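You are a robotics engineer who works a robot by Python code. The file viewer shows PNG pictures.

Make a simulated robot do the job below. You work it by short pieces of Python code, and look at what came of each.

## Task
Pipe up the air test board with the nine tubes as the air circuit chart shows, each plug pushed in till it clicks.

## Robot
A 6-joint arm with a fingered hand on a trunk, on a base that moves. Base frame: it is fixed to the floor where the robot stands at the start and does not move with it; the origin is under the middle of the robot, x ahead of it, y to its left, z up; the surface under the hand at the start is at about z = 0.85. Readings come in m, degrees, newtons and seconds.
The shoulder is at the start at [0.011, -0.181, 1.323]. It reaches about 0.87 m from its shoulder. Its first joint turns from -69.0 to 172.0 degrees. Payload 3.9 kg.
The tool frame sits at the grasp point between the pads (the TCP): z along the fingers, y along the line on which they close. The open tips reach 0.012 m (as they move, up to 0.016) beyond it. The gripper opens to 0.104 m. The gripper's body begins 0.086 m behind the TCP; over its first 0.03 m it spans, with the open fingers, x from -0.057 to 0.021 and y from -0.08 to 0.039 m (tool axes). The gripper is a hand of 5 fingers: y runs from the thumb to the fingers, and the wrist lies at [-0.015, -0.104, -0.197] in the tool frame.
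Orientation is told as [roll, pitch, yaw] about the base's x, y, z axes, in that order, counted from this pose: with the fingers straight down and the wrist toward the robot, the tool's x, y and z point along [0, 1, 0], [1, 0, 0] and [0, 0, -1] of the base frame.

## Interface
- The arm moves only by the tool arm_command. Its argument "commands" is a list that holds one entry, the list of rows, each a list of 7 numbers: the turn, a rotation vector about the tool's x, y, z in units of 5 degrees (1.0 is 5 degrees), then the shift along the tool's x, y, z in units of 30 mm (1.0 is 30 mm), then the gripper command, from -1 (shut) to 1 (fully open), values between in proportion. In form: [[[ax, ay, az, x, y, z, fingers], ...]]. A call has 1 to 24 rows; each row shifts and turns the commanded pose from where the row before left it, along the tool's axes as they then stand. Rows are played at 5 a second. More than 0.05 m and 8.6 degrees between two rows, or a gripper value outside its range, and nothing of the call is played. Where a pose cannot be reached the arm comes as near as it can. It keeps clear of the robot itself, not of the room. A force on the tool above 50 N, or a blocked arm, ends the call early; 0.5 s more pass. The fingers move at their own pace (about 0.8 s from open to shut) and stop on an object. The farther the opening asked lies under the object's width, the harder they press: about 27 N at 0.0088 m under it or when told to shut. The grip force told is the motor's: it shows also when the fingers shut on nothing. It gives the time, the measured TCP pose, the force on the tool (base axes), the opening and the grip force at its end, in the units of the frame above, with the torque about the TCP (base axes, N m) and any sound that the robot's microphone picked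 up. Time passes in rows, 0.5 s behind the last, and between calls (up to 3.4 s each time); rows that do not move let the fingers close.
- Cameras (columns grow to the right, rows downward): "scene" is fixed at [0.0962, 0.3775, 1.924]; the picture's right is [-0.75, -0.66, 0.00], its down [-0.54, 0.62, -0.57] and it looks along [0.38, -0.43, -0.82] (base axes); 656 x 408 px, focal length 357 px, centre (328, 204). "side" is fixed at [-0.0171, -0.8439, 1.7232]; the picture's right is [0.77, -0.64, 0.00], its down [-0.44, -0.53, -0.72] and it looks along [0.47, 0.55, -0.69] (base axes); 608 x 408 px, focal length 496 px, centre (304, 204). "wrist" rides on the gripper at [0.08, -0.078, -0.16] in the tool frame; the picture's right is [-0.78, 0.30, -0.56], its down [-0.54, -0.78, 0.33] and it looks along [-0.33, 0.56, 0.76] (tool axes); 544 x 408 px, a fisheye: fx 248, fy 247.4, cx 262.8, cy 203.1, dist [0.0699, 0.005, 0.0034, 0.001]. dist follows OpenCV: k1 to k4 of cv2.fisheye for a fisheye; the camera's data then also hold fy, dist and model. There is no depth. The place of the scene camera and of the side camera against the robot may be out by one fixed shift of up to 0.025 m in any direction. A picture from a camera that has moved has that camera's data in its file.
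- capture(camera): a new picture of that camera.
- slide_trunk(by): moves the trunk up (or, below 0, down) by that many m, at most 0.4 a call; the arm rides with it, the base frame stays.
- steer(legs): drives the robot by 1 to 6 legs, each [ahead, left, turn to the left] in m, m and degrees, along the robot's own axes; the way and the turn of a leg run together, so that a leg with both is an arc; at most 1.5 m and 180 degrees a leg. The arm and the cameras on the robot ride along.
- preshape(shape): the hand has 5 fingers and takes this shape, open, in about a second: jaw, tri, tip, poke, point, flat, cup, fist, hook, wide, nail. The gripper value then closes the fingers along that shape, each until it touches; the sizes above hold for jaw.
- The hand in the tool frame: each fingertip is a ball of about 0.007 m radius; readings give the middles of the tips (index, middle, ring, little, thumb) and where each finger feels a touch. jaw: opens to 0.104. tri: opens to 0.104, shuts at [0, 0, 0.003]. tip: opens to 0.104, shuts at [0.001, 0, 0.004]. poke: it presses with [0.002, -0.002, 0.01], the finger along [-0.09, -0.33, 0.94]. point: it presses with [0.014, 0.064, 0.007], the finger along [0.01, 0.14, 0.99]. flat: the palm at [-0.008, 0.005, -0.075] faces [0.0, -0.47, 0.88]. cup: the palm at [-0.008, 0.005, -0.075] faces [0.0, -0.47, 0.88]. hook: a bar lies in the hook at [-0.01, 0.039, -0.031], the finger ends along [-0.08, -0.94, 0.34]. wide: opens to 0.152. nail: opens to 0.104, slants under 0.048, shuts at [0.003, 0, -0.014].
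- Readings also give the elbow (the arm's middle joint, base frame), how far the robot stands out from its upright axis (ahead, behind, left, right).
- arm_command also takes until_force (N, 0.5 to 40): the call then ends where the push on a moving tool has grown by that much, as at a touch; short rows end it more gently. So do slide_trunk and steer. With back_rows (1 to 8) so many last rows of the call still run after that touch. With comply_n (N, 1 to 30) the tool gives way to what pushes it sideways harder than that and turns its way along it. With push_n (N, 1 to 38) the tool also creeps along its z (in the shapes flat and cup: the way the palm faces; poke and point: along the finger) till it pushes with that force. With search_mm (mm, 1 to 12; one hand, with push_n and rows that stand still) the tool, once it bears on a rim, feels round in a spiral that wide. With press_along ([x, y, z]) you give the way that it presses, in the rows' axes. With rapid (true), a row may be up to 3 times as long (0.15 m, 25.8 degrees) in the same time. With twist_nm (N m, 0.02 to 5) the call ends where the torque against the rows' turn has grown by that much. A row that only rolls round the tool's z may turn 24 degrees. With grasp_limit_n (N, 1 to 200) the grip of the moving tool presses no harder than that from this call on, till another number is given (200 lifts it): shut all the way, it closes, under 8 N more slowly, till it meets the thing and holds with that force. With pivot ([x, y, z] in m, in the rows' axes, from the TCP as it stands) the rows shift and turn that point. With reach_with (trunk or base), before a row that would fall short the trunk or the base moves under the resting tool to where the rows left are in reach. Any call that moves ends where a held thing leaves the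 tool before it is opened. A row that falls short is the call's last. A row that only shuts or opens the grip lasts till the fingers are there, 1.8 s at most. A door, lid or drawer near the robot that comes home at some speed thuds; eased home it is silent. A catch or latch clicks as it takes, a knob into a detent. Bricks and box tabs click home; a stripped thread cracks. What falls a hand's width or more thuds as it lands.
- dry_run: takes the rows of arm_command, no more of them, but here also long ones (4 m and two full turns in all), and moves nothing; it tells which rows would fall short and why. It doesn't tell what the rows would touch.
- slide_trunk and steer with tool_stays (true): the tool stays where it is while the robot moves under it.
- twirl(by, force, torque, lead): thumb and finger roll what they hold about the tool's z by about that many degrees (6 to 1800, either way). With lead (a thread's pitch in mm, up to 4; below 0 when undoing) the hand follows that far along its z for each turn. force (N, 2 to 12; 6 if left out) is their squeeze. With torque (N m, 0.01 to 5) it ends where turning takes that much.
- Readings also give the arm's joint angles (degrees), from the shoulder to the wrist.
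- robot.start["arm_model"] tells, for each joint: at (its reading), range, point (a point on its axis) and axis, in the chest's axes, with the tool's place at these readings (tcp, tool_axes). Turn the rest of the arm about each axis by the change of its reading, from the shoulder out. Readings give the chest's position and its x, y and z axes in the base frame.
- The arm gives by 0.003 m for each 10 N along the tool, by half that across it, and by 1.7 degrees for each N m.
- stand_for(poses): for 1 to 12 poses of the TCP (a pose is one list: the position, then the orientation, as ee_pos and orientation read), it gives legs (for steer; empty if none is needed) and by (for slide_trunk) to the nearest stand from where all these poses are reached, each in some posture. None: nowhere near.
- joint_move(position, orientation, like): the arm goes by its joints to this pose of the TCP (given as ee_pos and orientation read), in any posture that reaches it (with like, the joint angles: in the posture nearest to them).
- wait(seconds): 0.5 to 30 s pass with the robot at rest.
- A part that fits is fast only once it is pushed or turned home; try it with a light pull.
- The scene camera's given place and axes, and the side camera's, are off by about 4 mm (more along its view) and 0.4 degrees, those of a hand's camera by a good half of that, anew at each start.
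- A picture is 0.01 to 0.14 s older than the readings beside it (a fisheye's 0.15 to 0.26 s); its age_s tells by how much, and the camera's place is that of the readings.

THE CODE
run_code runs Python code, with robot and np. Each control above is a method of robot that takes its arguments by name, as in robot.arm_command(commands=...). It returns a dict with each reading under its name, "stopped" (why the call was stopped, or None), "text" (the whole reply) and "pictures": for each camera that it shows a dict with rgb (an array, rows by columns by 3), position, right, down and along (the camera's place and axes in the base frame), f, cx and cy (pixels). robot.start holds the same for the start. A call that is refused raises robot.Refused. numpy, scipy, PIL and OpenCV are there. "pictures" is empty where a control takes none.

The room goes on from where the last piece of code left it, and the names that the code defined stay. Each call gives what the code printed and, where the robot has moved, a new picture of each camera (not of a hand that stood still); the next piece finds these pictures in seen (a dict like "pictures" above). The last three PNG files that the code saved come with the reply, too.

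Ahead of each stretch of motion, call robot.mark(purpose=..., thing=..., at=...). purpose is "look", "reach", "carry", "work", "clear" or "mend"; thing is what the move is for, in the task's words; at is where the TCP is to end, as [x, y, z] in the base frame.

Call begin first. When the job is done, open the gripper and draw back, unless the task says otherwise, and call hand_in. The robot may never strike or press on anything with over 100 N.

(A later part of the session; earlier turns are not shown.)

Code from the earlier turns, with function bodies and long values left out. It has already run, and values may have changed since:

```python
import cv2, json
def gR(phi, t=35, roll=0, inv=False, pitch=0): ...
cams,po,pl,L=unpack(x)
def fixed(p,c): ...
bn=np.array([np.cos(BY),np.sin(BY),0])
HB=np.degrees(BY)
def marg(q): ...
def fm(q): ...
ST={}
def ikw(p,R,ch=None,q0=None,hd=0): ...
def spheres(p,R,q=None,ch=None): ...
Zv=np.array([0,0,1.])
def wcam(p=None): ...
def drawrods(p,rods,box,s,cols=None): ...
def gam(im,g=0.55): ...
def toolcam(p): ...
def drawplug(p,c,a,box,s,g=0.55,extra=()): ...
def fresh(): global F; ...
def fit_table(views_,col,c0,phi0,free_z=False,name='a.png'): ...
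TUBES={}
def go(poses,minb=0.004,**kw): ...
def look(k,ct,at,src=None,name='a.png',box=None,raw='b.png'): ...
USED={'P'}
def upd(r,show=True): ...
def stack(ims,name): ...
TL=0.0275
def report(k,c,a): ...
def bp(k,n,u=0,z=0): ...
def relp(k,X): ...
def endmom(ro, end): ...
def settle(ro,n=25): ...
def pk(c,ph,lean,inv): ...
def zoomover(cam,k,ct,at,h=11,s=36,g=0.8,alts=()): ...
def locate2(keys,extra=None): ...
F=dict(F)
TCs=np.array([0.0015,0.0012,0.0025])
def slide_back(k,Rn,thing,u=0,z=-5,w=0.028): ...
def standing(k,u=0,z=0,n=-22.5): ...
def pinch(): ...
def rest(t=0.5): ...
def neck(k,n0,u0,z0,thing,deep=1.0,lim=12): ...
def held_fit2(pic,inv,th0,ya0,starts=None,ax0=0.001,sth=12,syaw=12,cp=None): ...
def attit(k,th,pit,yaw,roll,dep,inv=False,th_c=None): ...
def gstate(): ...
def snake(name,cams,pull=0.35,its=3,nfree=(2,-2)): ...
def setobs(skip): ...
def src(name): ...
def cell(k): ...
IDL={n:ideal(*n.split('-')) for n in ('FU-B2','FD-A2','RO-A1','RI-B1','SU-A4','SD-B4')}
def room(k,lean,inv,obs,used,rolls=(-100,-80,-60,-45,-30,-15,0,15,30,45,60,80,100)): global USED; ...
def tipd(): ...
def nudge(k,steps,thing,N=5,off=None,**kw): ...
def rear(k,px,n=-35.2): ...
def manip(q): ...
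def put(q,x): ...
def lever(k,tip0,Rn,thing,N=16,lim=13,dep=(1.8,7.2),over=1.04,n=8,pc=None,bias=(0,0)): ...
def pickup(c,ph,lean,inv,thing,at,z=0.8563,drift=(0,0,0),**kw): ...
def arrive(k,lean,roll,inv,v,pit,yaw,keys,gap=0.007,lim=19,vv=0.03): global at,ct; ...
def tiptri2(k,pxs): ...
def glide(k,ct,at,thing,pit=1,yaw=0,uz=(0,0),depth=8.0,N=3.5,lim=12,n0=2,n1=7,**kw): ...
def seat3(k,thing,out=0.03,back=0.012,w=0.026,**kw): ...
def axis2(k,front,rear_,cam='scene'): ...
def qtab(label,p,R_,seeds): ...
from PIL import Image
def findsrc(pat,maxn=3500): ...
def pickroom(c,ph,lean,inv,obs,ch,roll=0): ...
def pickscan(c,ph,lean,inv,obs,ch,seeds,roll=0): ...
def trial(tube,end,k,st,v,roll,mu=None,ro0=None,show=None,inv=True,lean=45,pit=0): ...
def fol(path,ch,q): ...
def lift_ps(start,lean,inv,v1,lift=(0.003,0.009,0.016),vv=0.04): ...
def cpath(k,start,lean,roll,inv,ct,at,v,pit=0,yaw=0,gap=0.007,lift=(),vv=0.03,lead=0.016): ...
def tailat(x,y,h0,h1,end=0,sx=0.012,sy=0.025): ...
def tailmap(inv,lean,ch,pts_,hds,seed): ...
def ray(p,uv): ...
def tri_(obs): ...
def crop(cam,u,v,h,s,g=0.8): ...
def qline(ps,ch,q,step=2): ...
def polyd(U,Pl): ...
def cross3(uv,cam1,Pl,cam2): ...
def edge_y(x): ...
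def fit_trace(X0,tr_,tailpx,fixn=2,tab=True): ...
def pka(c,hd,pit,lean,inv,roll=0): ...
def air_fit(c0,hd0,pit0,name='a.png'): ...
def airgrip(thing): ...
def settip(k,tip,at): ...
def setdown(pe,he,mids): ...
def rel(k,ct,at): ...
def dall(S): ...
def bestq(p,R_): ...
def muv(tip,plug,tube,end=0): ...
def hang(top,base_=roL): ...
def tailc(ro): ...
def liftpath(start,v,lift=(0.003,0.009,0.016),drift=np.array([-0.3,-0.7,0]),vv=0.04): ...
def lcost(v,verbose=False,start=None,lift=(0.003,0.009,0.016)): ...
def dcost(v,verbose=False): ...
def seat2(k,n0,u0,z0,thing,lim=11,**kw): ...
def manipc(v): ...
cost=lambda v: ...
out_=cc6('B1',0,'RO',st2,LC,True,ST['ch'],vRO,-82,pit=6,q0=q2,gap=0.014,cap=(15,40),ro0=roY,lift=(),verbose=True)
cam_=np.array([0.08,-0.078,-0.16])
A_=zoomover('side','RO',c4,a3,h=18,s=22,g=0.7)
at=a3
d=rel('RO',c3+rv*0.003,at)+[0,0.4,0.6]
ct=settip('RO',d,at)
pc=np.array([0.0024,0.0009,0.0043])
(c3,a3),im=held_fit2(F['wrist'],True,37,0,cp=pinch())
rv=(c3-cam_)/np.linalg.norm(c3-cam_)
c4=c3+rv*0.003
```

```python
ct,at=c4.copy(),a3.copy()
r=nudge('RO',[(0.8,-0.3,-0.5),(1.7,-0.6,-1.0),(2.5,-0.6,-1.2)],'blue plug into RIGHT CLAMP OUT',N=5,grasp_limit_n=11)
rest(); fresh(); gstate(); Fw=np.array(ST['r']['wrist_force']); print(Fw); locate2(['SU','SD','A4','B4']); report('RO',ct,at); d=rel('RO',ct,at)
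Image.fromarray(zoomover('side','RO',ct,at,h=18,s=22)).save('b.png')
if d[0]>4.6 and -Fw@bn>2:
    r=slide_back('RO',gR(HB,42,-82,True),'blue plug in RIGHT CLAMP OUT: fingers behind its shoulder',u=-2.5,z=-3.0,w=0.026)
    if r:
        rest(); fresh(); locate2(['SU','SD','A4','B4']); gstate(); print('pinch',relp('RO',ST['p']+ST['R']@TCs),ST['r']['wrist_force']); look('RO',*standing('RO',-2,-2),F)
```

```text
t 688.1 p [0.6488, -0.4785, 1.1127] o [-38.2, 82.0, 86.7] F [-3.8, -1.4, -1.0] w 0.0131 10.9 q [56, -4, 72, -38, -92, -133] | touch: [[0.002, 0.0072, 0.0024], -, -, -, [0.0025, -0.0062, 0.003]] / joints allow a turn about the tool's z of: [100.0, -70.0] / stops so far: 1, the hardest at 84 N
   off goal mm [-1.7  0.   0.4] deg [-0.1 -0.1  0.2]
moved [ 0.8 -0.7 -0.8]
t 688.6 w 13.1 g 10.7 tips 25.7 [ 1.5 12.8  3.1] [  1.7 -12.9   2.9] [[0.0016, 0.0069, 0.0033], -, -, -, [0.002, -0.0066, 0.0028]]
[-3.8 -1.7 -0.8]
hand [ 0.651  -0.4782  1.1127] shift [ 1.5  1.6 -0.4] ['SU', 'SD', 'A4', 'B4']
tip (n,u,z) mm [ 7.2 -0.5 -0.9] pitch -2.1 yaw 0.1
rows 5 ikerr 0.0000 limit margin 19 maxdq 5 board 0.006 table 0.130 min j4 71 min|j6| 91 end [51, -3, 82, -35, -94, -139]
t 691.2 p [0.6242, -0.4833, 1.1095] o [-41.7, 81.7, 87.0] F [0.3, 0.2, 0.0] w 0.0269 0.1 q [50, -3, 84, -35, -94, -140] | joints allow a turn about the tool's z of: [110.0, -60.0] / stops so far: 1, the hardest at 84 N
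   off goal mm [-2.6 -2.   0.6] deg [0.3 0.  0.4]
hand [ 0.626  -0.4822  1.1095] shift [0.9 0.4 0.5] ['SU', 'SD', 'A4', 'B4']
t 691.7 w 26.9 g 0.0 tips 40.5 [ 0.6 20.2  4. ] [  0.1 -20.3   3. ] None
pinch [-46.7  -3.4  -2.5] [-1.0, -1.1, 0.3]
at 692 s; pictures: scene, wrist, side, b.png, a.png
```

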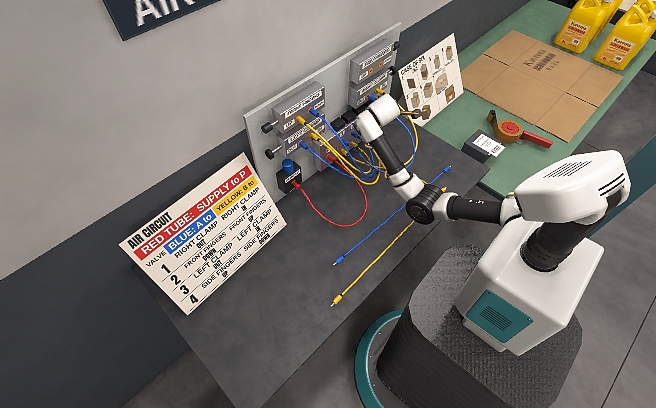

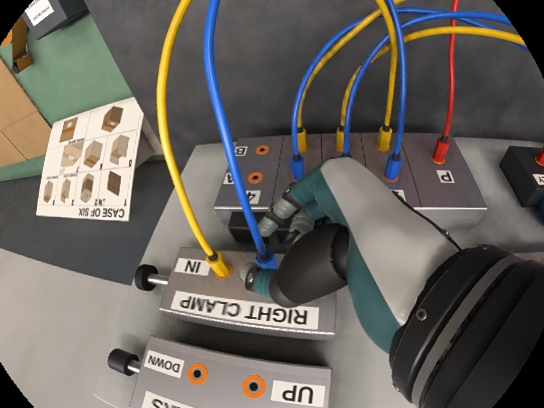

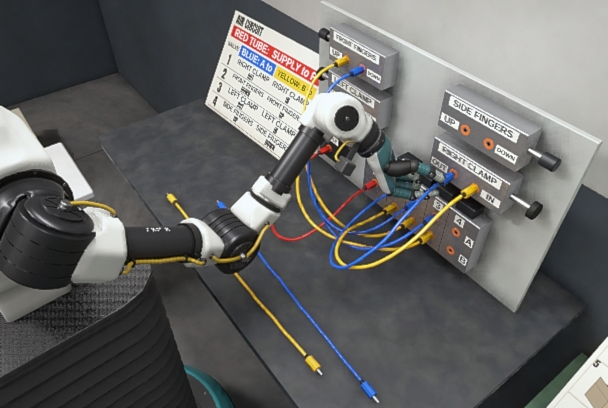

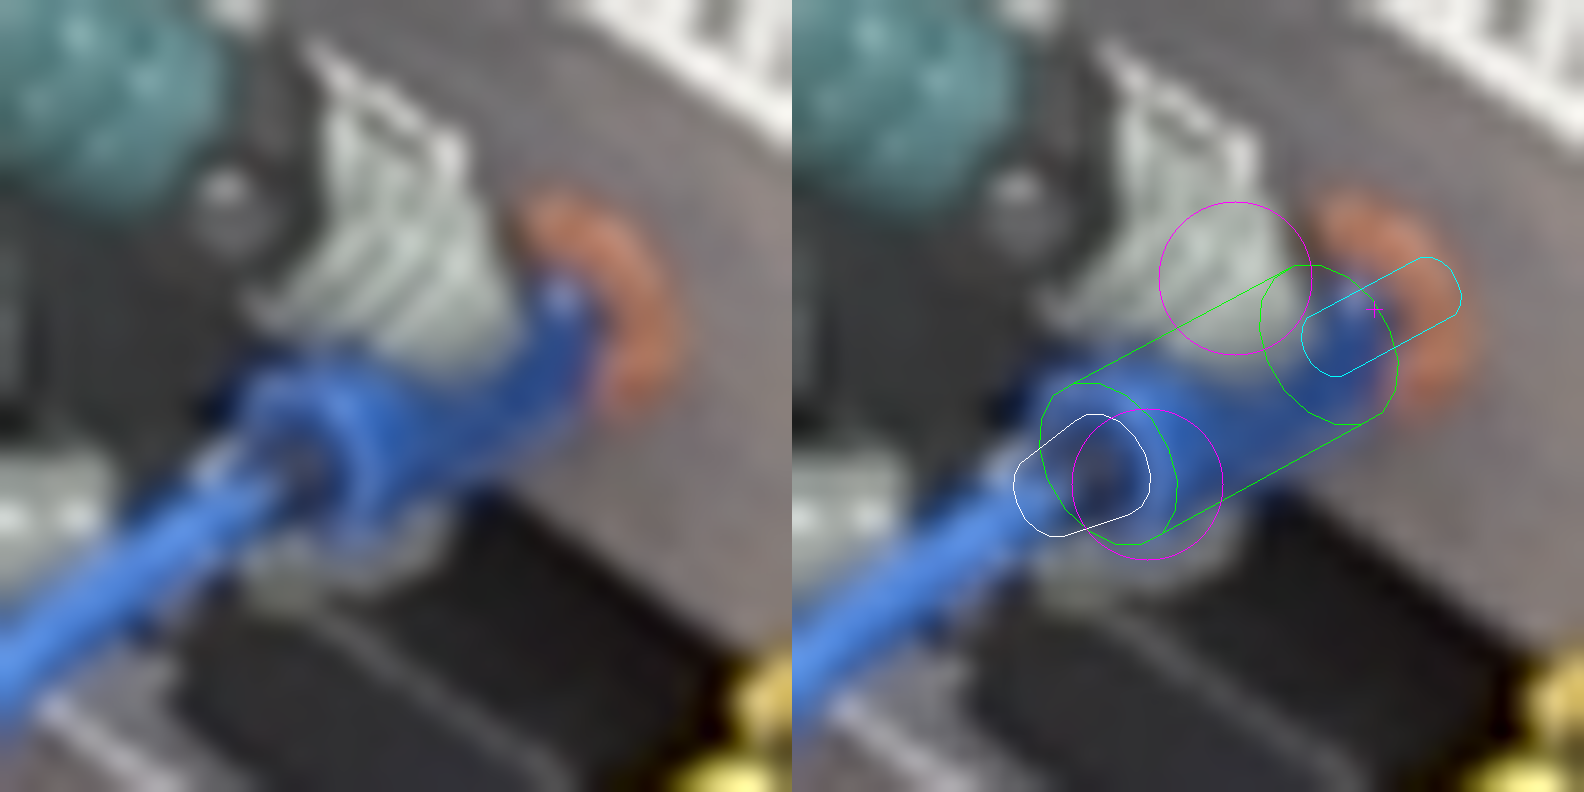

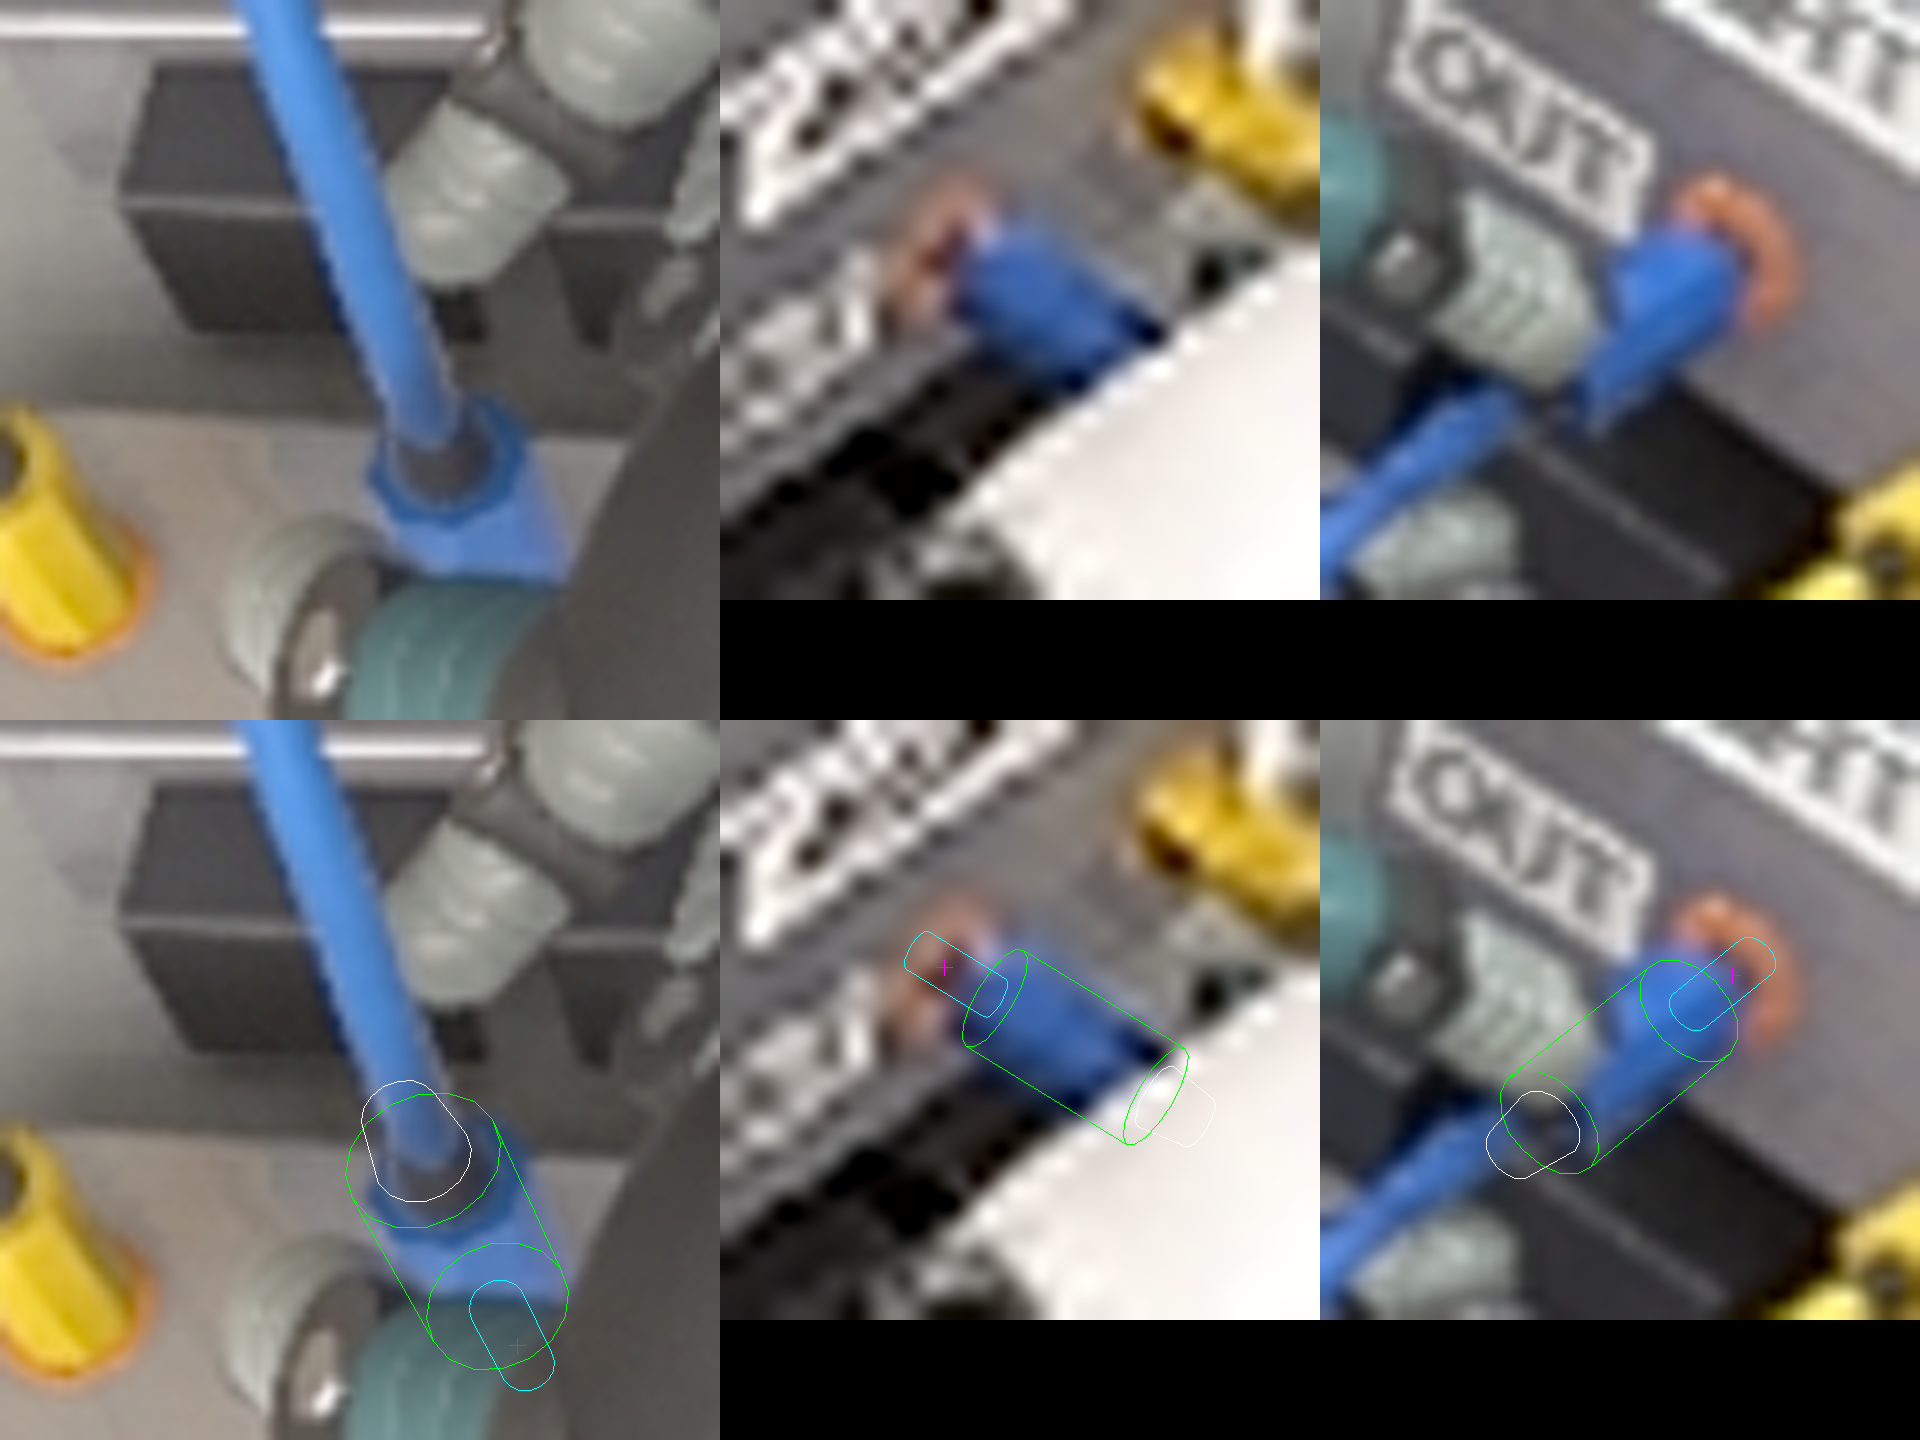

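```python
def seat2(k,n0,u0,z0,thing,lim=11,**kw):
    r=neck(k,n0,u0,z0,thing+' home',lim=lim)
    if not r or r['stopped']: return False
    if tipd()>=21 and r['finger_force']<2:
        pN,RN=ST['p'].copy(),ST['R'].copy(); r=upd(robot.arm_command(commands=[[[0,0,0,0,0,0,-1]]],grasp_limit_n=lim),False); gstate(); ST['p'],ST['R']=pN,RN
    if not (13.5<tipd()<22.5 and r['grip_width']<0.0115): print('odd pinch'); return False
    return seat3(k,thing,**kw)
u0,z0=rear('RO',(447,463),n=-34.2)
ok=seat2('RO',-34.8,u0,z0,'blue plug in RIGHT CLAMP OUT'); print(ok,USED)
if ok: rest()
fresh()
if ok: locate2(['SU','SD','A4','B4'])
look('RO',*standing('RO',0,0,-14.2),F)
```

```text
rear u,z [-1.1 -2. ]
rows 3 ikerr 0.0000 limit margin 21 maxdq 1 board 0.032 table 0.131 min j4 82 min|j6| 94 end [51, -2, 82, -34, -94, -139]
t 692.8 p [0.6278, -0.482, 1.1082] o [-41.6, 81.7, 87.2] F [0.2, 0.4, 1.5] w 0.0078 0.1 q [51, -3, 82, -35, -94, -139] | joints allow a turn about the tool's z of: [110.0, -60.0] / stops so far: 1, the hardest at 84 N
   off goal mm [-1.9 -0.6 -1.2] deg [ 0.1 -0.1  0. ]
tips [0.0007, 0.0106, 0.0038] [-0.0003, -0.0126, 0.0031] pinch [-41.5  -2.5  -0.4] touch None
t 693.6 w 1.6 g 6.6 tips 17.6 [1.3 8.2 5.3] [ 0.5 -9.4  2. ] [[0.0004, 0.0028, 0.0039], -, -, -, [-0.0012, -0.0038, 0.0032]]
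rows 8 ikerr 0.0000 limit margin 20 maxdq 1 board 0.016 table 0.133 min j4 77 min|j6| 92 end [53, -2, 77, -34, -92, -138]
t 695.5 p [0.6355, -0.4806, 1.1101] o [-41.2, 81.8, 87.0] F [-13.7, 0.4, 0.0] w 0.0001 10.7 q [52, -3, 78, -35, -92, -138] | touch: [[0.0005, 0.0014, 0.0041], -, -, -, [-0.0006, -0.0048, 0.0046]] / joints allow a turn about the tool's z of: [100.0, -60.0] / heard: snap / stops so far: 1, the hardest at 84 N
   off goal mm [-10.3   0.3  -0.6] deg [-0.  -0.  -0.6]
[0.0019, 0.006, 0.0045] [0.0008, -0.0114, 0.0047] pinch [-35.8  -3.2   1.8]
t 696.4 p [0.6339, -0.4809, 1.1098] o [-41.7, 81.8, 87.0] F [1.2, 0.0, 1.1] w 0.0001 11.0 q [52, -3, 81, -35, -93, -139] | touch: [[-0.0004, 0.0017, 0.0033], -, -, -, [-0.0014, -0.0047, 0.0042]] / joints allow a turn about the tool's z of: [110.0, -60.0] / stops so far: 1, the hardest at 84 N
   off goal mm [ 9.5 -0.9 -0.3] deg [-0.  -0.1  0.5]
pull N 1.2 [-36.7  -2.9   0.9]
t 698.4 p [0.6239, -0.4525, 1.1145] o [-41.5, 81.8, 87.2] F [0.2, -0.1, 0.0] w 0.0265 0.1 q [51, -7, 83, -39, -95, -139] | joints allow a turn about the tool's z of: [110.0, -60.0] / stops so far: 1, the hardest at 84 N
   off goal mm [ 0.1 -2.   0.4] deg [0. 0. 0.]
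True {'FU', 'P', 'B3', 'LI', 'A3', 'LO', 'RO', 'S', 'RI', 'FD', 'B1', 'A1', 'B2', 'A2'}
hand [ 0.6254 -0.4517  1.1145] shift [1.8 1.2 0.1] ['SU', 'SD', 'A4', 'B4']
at 699 s; pictures: scene, wrist, side, a.png
```

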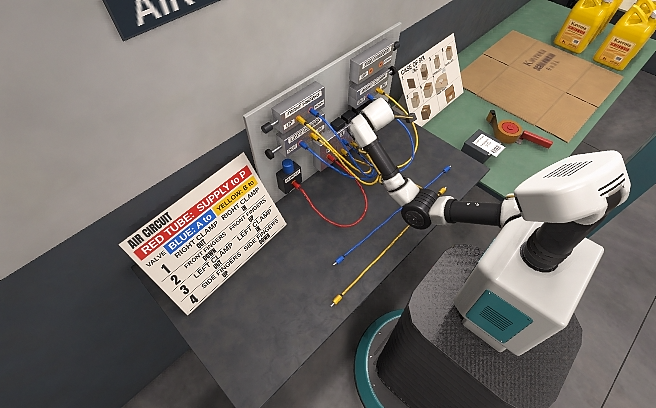

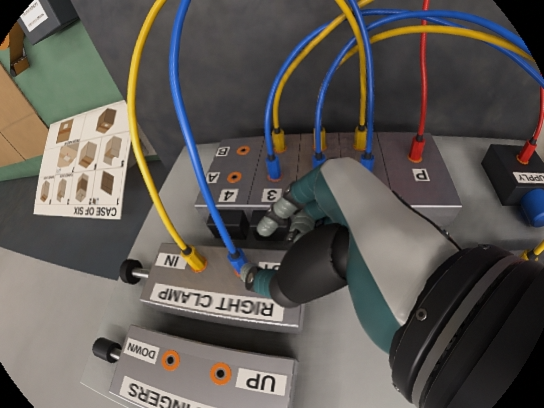

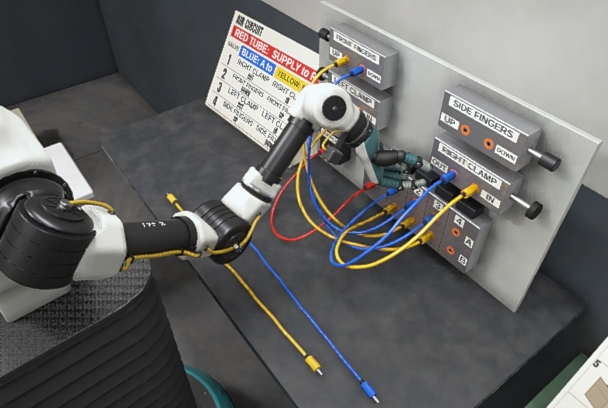

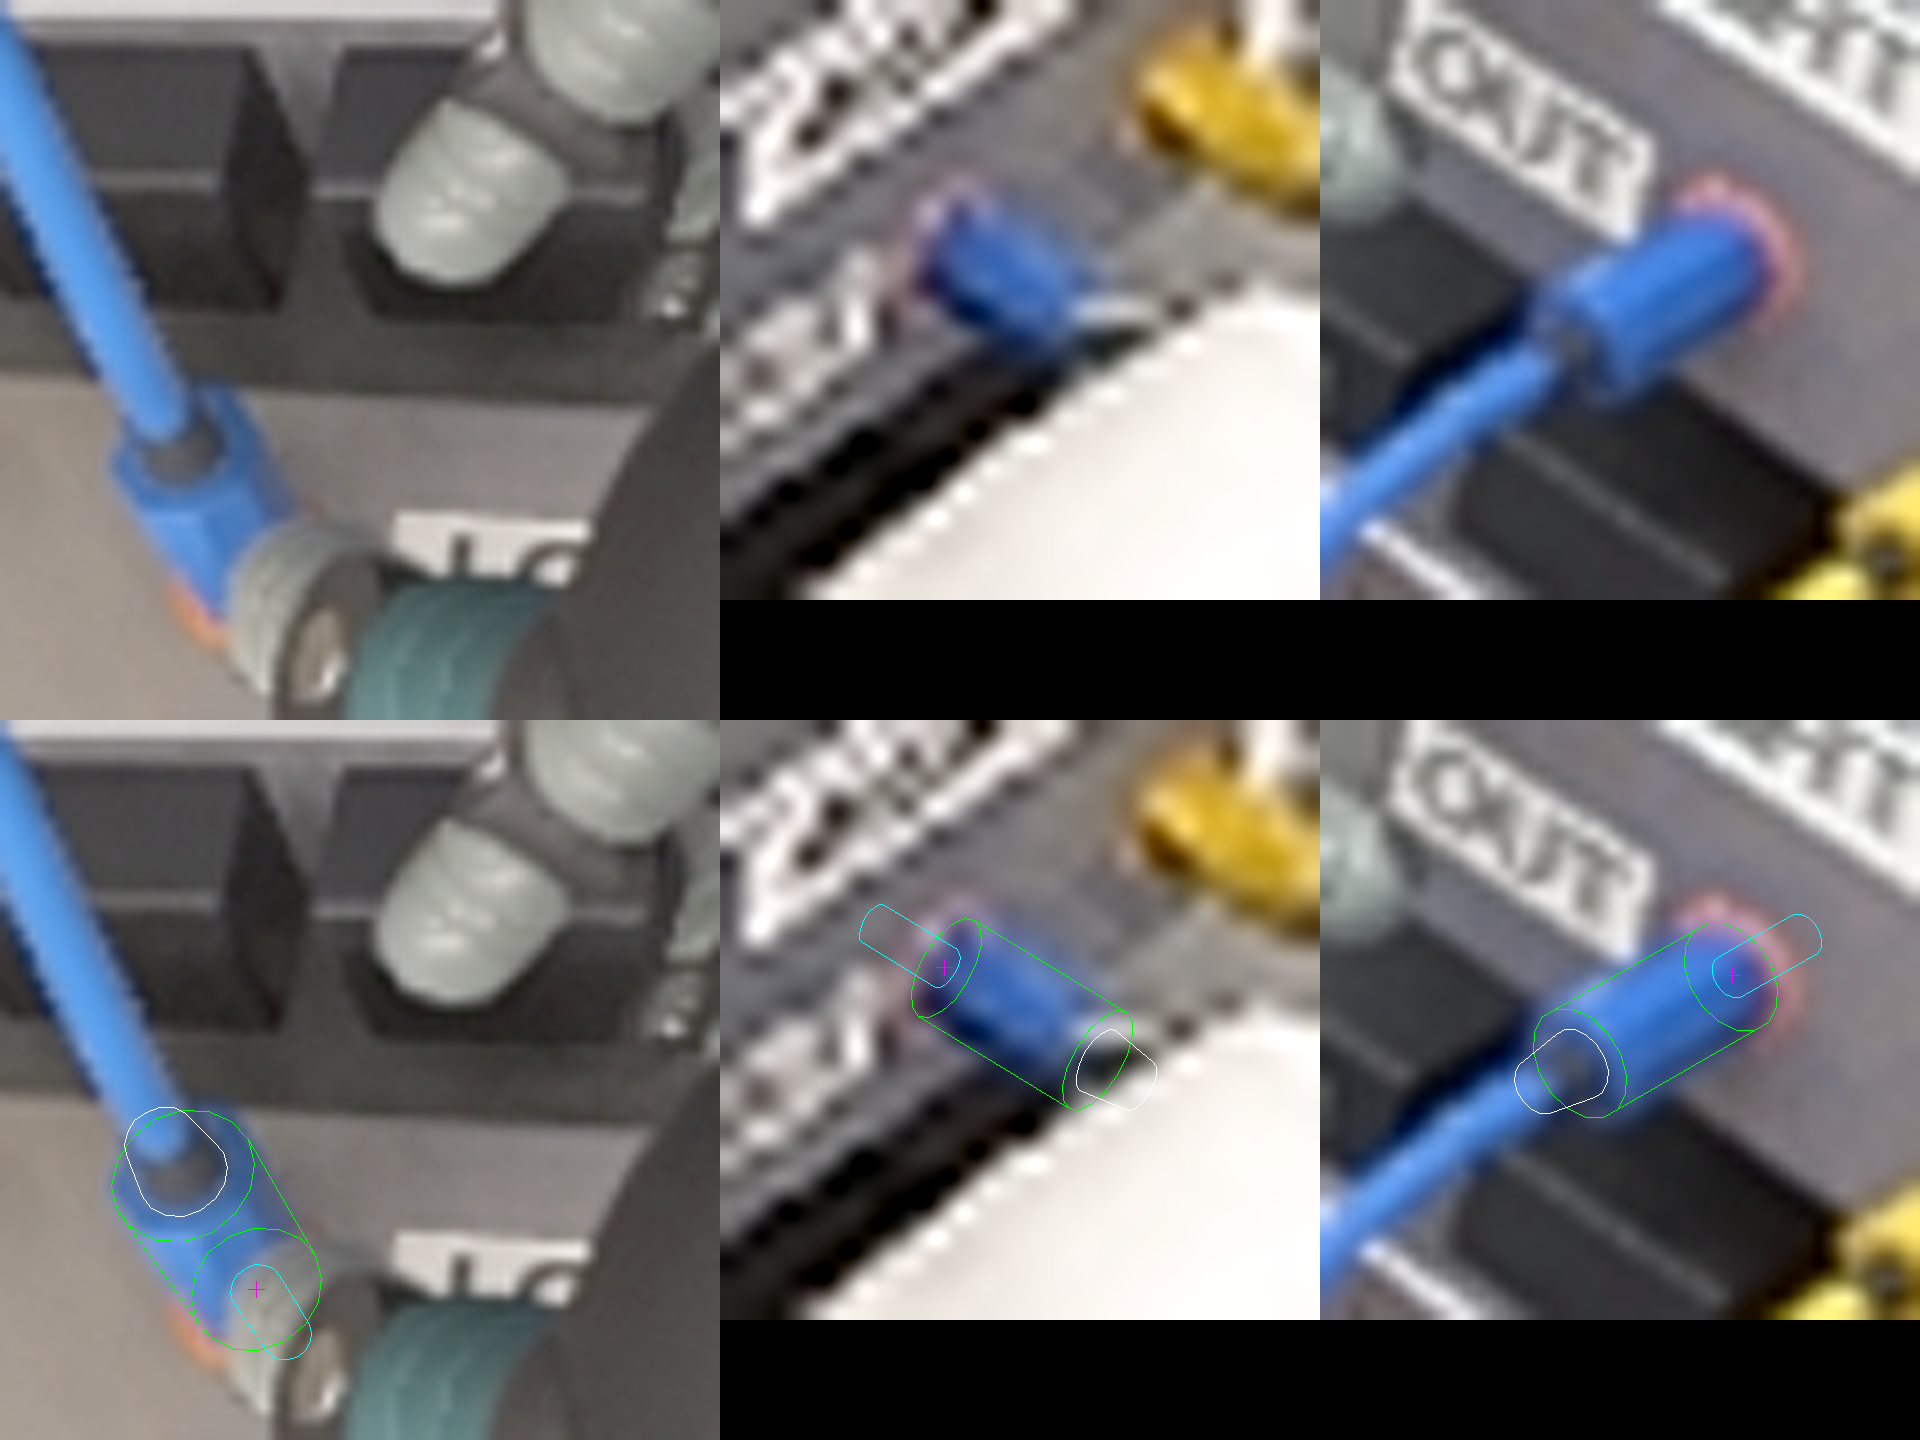

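```python
sc_,sd_=fixed(F['scene'],'scene'),fixed(F['side'],'side'); wc=wcam(F['wrist'])
ro=out_[1].copy(); setobs('B1'); ro.hold(0,bp('RO',-13.9),bn); settle(ro); TUBES['B1']=ro
TUBES['B1'].X=snake('B1',[sc_,sd_,wc]); TUBES['Y1'].X=snake('Y1',[sc_,sd_,wc]); INST=['R','Y2','B2','Y3','B3','Y1','B1']
print(TUBES['B1'].X.round(3)[2:-2].tolist()); print(TUBES['Y1'].X.round(3)[2:-2].tolist())
ims=[drawrods(sd_,[TUBES[k].X for k in ('Y1','B1','B4','Y4')],(250,158,500,408),3),drawrods(sc_,[TUBES[k].X for k in ('Y1','B1','B4','Y4')],(270,70,520,320),3)]
Image.fromarray(np.hstack(ims)).save('a.png')
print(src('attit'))
seeds=[np.array(s,float) for s in ([-10,56,0,102,41,-29,-44],[10,30,0,100,-30,-40,-100],[20,40,0,90,-60,-50,60],[20,40,0,90,20,-70,140],[-20,60,0,90,80,-50,-100],[40,30,0,70,30,-90,-80],[30,50,0,60,60,-80,-60],[30,30,0,80,-20,-80,80],[20,60,0,60,70,-80,100])]
def reach(k,lean,inv,rolls,ch=None):
    o=[]
    for rl in rolls:
        p,R_=attit(k,lean,0,0,rl,8,inv); b=None
        for s in seeds:
            s=put(ST['q'],s[[0,1,3,4,5,6]]); q,e=ikw(p,R_,ST['ch'] if ch is None else ch,s)
            if e<0.002 and q[5]<0 and marg(q)>0 and (b is None or manip(q)>manip(b)): b=q
        o.append('%d: %s'%(rl,'--' if b is None else '%s m%.2f'%(fm(b),manip(b))))
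    print(k,'inv' if inv else 'nrm',' | '.join(o))
for k in ('B4','A4'): reach(k,42,True,(0,15,30,45,60,75))
for k in ('SU','SD'): reach(k,34,False,(-85,-60,45,60,85)); reach(k,42,True,(-85,-60,60,85))
obs={k:TUBES[k].X for k in INST}; obs2=dict(obs); obs2['SUA4']=IDL['SU-A4'].X if hasattr(IDL['SU-A4'],'X') else IDL['SU-A4']
room('B4',42,True,obs2,['A4','SU'],rolls=(0,15,25,35,45,55,65,75))
room('A4',42,True,obs,[],rolls=(0,15,25,35,45,55,65,75))
```

```text
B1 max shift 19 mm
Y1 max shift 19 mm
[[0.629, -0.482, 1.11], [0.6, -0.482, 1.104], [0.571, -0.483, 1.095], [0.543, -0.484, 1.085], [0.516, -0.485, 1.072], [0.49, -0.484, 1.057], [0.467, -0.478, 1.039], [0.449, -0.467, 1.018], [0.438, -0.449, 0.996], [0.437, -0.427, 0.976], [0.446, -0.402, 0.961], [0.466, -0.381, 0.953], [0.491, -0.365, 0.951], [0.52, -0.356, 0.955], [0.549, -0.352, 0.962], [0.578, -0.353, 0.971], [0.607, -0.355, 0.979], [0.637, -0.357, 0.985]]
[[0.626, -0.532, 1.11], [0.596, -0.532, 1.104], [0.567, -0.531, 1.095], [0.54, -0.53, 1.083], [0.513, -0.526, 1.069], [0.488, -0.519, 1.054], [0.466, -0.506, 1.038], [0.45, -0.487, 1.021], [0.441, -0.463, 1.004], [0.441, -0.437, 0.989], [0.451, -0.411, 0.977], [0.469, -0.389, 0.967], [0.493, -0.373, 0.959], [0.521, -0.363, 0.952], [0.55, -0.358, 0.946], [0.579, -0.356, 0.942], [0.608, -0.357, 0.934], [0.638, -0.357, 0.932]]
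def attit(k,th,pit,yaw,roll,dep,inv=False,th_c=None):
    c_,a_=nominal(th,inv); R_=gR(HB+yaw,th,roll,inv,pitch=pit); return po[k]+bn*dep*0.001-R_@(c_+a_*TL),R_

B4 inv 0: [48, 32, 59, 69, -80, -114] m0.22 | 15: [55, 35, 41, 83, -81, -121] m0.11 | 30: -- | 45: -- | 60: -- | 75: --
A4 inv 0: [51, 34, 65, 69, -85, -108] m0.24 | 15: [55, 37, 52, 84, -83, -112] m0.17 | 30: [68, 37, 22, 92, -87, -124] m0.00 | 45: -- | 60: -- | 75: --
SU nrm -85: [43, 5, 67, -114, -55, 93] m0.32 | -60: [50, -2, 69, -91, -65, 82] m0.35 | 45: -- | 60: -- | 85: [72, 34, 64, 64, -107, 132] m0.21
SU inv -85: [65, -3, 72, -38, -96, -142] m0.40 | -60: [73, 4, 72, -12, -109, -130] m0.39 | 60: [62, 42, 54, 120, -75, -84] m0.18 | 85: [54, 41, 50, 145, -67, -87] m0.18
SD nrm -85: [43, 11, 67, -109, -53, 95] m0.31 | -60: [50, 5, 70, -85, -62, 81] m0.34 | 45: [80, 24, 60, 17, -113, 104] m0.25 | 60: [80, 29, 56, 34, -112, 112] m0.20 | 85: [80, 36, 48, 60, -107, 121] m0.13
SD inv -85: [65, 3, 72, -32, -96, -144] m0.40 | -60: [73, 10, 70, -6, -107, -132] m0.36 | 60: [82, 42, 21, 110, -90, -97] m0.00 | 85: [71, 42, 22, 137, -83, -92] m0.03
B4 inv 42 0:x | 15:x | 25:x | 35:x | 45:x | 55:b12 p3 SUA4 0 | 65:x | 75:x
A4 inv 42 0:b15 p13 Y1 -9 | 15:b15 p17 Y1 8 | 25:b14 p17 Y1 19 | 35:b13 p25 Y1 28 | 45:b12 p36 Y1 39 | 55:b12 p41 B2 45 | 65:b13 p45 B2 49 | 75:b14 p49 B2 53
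at 699 s; pictures: a.png
```

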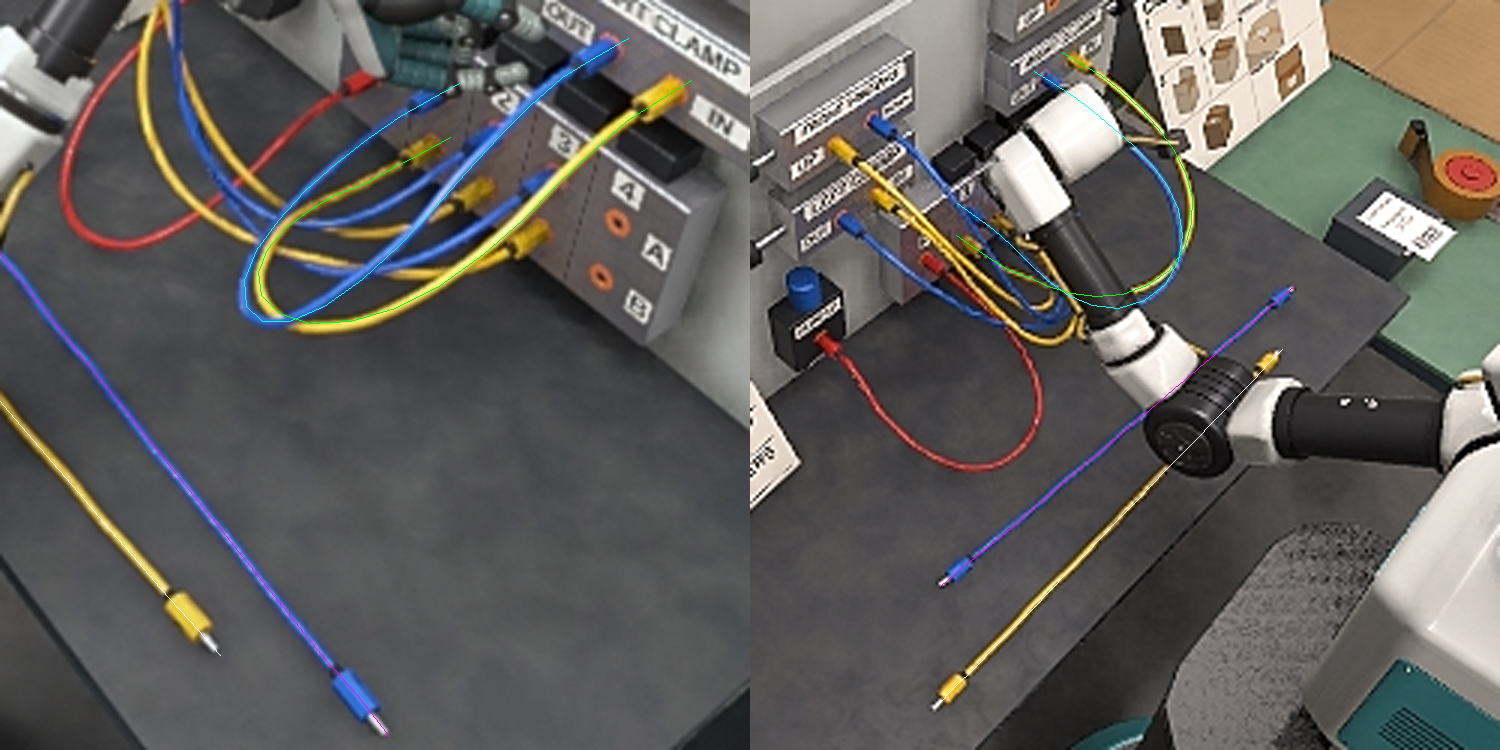

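```python
seedsN=[put(ST['q'],np.array(s,float)) for s in ([20,10,130,-30,-60,60],[0,20,130,20,-60,20],[30,0,130,-60,-70,90],[-10,30,125,40,-50,0],[40,20,120,60,-90,20])]
def lim2f(q): return -3-9*np.clip((q[0]-10)/20,0,1)+5*np.clip((2-q[0])/12,0,1)
def bq(p,R_,sd=None,ch=None):
    b=None
    for s in (sd or seedsN):
        q,e=ikw(p,R_,ST['ch'] if ch is None else ch,s)
        if e<0.002 and q[5]<0 and marg(q)>0 and (b is None or manip(q)>manip(b)): b=q
    return b
for x in (0.31,0.34,0.37,0.40):
  for y in (-0.2,-0.25,-0.3,-0.35):
    o=[]
    for h in (60,75,90,105):
        p,R_=pk((x,y),h,34,False); q=bq(p,R_); q2_=bq(p+Zv*0.03,R_)
        o.append('%d:'%h+('--' if q is None else '%s m%.2f%s %s'%(fm(q),manip(q),'' if q2_ is not None else '!',dall(spheres(p,R_,q)))))
    print(x,y,' | '.join(o))
for k in ('SU-A4','SD-B4'):
    t=IDL[k]; print(k,type(t)); 
    if hasattr(t,'X'): print(endmom(t,0)*1000,endmom(t,1)*1000,t.X[[0,-1]].round(3),t.X[:,0].min())
```

```text
0.31 -0.2 60:-- | 75:-- | 90:[-20, -14, 143, 20, -84, 6] m0.21! R 113 | 105:[-15, 0, 140, 36, -88, 7] m0.21 R 106
0.31 -0.25 60:-- | 75:-- | 90:[-24, 12, 143, 33, -71, 23] m0.20! R 120 | 105:[-19, 25, 139, 50, -71, 18] m0.20 R 115
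0.31 -0.3 60:-- | 75:[-32, 21, 143, 22, -58, 43] m0.18! B1 123 | 90:[-32, 40, 140, 39, -49, 39] m0.16! B1 114 | 105:[-26, 51, 136, 61, -48, 24] m0.16 B1 102
0.31 -0.35 60:[-39, 28, 142, 6, -50, 68] m0.14! B1 118 | 75:[-45, 54, 137, 12, -32, 77] m0.07! B1 109 | 90:[-52, 78, 127, -6, -9, 104] m0.00! B1 100 | 105:--
0.34 -0.2 60:-- | 75:-- | 90:[-14, -12, 139, 20, -84, 9] m0.23 R 84 | 105:[-9, 0, 135, 36, -89, 7] m0.24 R 78
0.34 -0.25 60:-- | 75:[-20, -6, 141, 15, -74, 24] m0.22! R 99 | 90:[-17, 11, 139, 33, -74, 23] m0.22 R 91 | 105:[-13, 21, 135, 50, -76, 16] m0.23 R 86
0.34 -0.3 60:[-25, -1, 141, 5, -66, 40] m0.22! B1 106 | 75:[-25, 19, 140, 23, -62, 41] m0.20! B1 99 | 90:[-23, 35, 137, 42, -57, 35] m0.20 B1 91 | 105:[-17, 43, 132, 62, -58, 20] m0.21 B1 75
0.34 -0.35 60:[-31, 25, 139, 10, -55, 63] m0.18 B1 91 | 75:[-34, 45, 136, 25, -42, 62] m0.14 B1 81 | 90:[-33, 60, 133, 46, -32, 48] m0.11! B1 74 | 105:[-25, 64, 128, 76, -38, 19] m0.14! B1 69
0.37 -0.2 60:-- | 75:-- | 90:[-9, -11, 134, 20, -84, 11] m0.26 R 57 | 105:[-4, 0, 130, 36, -89, 8] m0.27 R 49
0.37 -0.25 60:[-17, -22, 137, -4, -70, 25] m0.26! R 78 | 75:[-14, -5, 137, 14, -75, 25] m0.25 R 72 | 90:[-11, 9, 134, 33, -77, 22] m0.25 R 64 | 105:[-6, 18, 130, 49, -79, 15] m0.27 R 58
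0.37 -0.3 60:[-19, -1, 137, 5, -68, 41] m0.25 B1 82 | 75:[-18, 16, 136, 24, -66, 39] m0.23 B1 76 | 90:[-16, 30, 133, 44, -63, 32] m0.24 B1 68 | 105:[-10, 36, 128, 62, -66, 17] m0.25 B1 50
0.37 -0.35 60:[-23, 22, 136, 12, -60, 58] m0.22 B1 64 | 75:[-24, 39, 133, 31, -50, 53] m0.20 B1 56 | 90:[-22, 50, 129, 53, -45, 38] m0.19 B1 50 | 105:[-14, 53, 124, 75, -52, 15] m0.21 B1 44
0.4 -0.2 60:-- | 75:[-8, -23, 131, 3, -77, 14] m0.29! R 34 | 90:[-4, -10, 129, 20, -84, 12] m0.29 R 30 | 105:[1, 0, 125, 36, -89, 7] m0.30 R 20
0.4 -0.25 60:[-11, -20, 132, -4, -70, 28] m0.29 R 50 | 75:[-9, -5, 132, 14, -76, 26] m0.28 R 44 | 90:[-6, 8, 130, 32, -78, 21] m0.28 R 38 | 105:[-1, 16, 125, 49, -81, 13] m0.30 R 32
0.4 -0.3 60:[-13, -1, 133, 5, -70, 41] m0.28 B1 60 | 75:[-12, 14, 132, 25, -69, 37] m0.26 B1 54 | 90:[-9, 26, 128, 44, -67, 29] m0.27 B1 44 | 105:[-3, 31, 122, 60, -71, 15] m0.29 B1 28
0.4 -0.35 60:[-16, 19, 132, 14, -63, 55] m0.25 B1 41 | 75:[-16, 33, 130, 33, -56, 48] m0.24 B1 35 | 90:[-13, 43, 125, 54, -54, 32] m0.25 B1 30 | 105:[-5, 45, 118, 72, -61, 12] m0.27 B1 18
SU-A4 <class 'Rod'>
[ -1.2616 -19.6585  -4.1511] [ -1.6883 -26.3114  -0.7776] [[ 0.689 -0.485  1.21 ]
 [ 0.687 -0.525  0.985]] 0.43956153799909187
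SD-B4 <class 'Rod'>
[ -1.6361 -25.4891   0.498 ] [ -1.0431 -16.2488   0.545 ] [[ 0.686 -0.535  1.21 ]
 [ 0.687 -0.526  0.93 ]] 0.4479191490871899
at 699 s; pictures: none, as the robot has not moved
```

```python
cY,phY=fit_table([sd_,sc_],'y',(0.310,-0.503),-92,name='a.png'); cB,phB=fit_table([sd_,sc_],'b',(0.353,-0.606),-95.5,name='b.png')
seedsI=[put(ST['q'],np.array(s,float)) for s in ([-10,56,102,41,-29,-44],[10,30,100,-30,-40,0],[-10,30,130,-30,-60,20],[0,20,130,-20,-70,10],[20,10,120,-20,-80,-10])]
for c,ph in ((cY,phY),(cB,phB)):
  for le in (40,47):
    for dh in (0,-6,6):
        o=[]
        for d in ([0,0,0],[0,0,0.03],[0.03,0,0.06],[0.03,-0.05,0.06]):
            p,R_=pk(c,ph+dh,le,True); q=bq(p+d,R_,seedsI); o.append('--' if q is None else '%s m%.2f'%(fm(q),manip(q)))
        print(c[:2].round(3),le,dh,' | '.join(o))
print(TUBES['Y4'].X[[0,1,-2,-1]].round(3),TUBES['B4'].X[[0,1,-2,-1]].round(3))
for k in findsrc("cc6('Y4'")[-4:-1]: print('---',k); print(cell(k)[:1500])
```

```text
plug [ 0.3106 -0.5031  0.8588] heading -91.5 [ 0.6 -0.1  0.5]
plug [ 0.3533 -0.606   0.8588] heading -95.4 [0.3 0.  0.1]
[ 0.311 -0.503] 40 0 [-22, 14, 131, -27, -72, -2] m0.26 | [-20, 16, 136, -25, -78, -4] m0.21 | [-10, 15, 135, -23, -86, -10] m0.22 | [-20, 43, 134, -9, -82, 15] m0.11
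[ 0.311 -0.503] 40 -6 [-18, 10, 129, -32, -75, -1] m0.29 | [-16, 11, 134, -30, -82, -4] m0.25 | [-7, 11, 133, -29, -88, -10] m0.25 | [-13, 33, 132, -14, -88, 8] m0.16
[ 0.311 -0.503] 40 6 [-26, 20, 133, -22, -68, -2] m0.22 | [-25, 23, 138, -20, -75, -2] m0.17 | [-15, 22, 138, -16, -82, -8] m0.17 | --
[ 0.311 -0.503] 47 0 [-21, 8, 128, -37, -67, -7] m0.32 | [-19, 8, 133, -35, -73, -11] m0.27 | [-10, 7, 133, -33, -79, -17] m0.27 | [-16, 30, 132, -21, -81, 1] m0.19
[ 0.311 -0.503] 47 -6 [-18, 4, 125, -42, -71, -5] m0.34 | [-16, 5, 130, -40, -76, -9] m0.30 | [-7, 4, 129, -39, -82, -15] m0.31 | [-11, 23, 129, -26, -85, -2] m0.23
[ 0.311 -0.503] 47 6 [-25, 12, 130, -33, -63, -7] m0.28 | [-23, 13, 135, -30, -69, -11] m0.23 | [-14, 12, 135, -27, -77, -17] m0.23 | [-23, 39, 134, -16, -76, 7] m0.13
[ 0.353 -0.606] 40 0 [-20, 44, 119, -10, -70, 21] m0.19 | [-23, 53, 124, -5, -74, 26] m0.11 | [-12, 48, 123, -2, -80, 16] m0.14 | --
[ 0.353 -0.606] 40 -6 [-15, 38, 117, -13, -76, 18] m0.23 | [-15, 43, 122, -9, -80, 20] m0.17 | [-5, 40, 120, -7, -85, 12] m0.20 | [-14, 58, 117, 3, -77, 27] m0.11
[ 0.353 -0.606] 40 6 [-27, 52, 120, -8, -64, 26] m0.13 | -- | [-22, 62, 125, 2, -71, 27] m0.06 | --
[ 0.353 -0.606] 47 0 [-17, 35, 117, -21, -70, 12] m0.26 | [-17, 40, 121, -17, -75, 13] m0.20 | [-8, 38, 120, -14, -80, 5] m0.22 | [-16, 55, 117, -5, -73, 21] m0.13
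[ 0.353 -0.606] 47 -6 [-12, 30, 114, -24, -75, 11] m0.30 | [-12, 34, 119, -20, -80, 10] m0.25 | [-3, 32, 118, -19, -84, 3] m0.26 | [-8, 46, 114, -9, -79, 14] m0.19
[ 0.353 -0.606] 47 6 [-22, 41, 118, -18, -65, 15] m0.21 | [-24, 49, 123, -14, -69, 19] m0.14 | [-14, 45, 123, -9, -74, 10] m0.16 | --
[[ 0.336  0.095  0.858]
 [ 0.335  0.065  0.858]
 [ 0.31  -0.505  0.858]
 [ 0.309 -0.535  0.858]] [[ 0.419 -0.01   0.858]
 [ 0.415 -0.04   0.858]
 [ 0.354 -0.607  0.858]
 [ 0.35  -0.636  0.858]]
at 699 s; pictures: a.png, b.png
```

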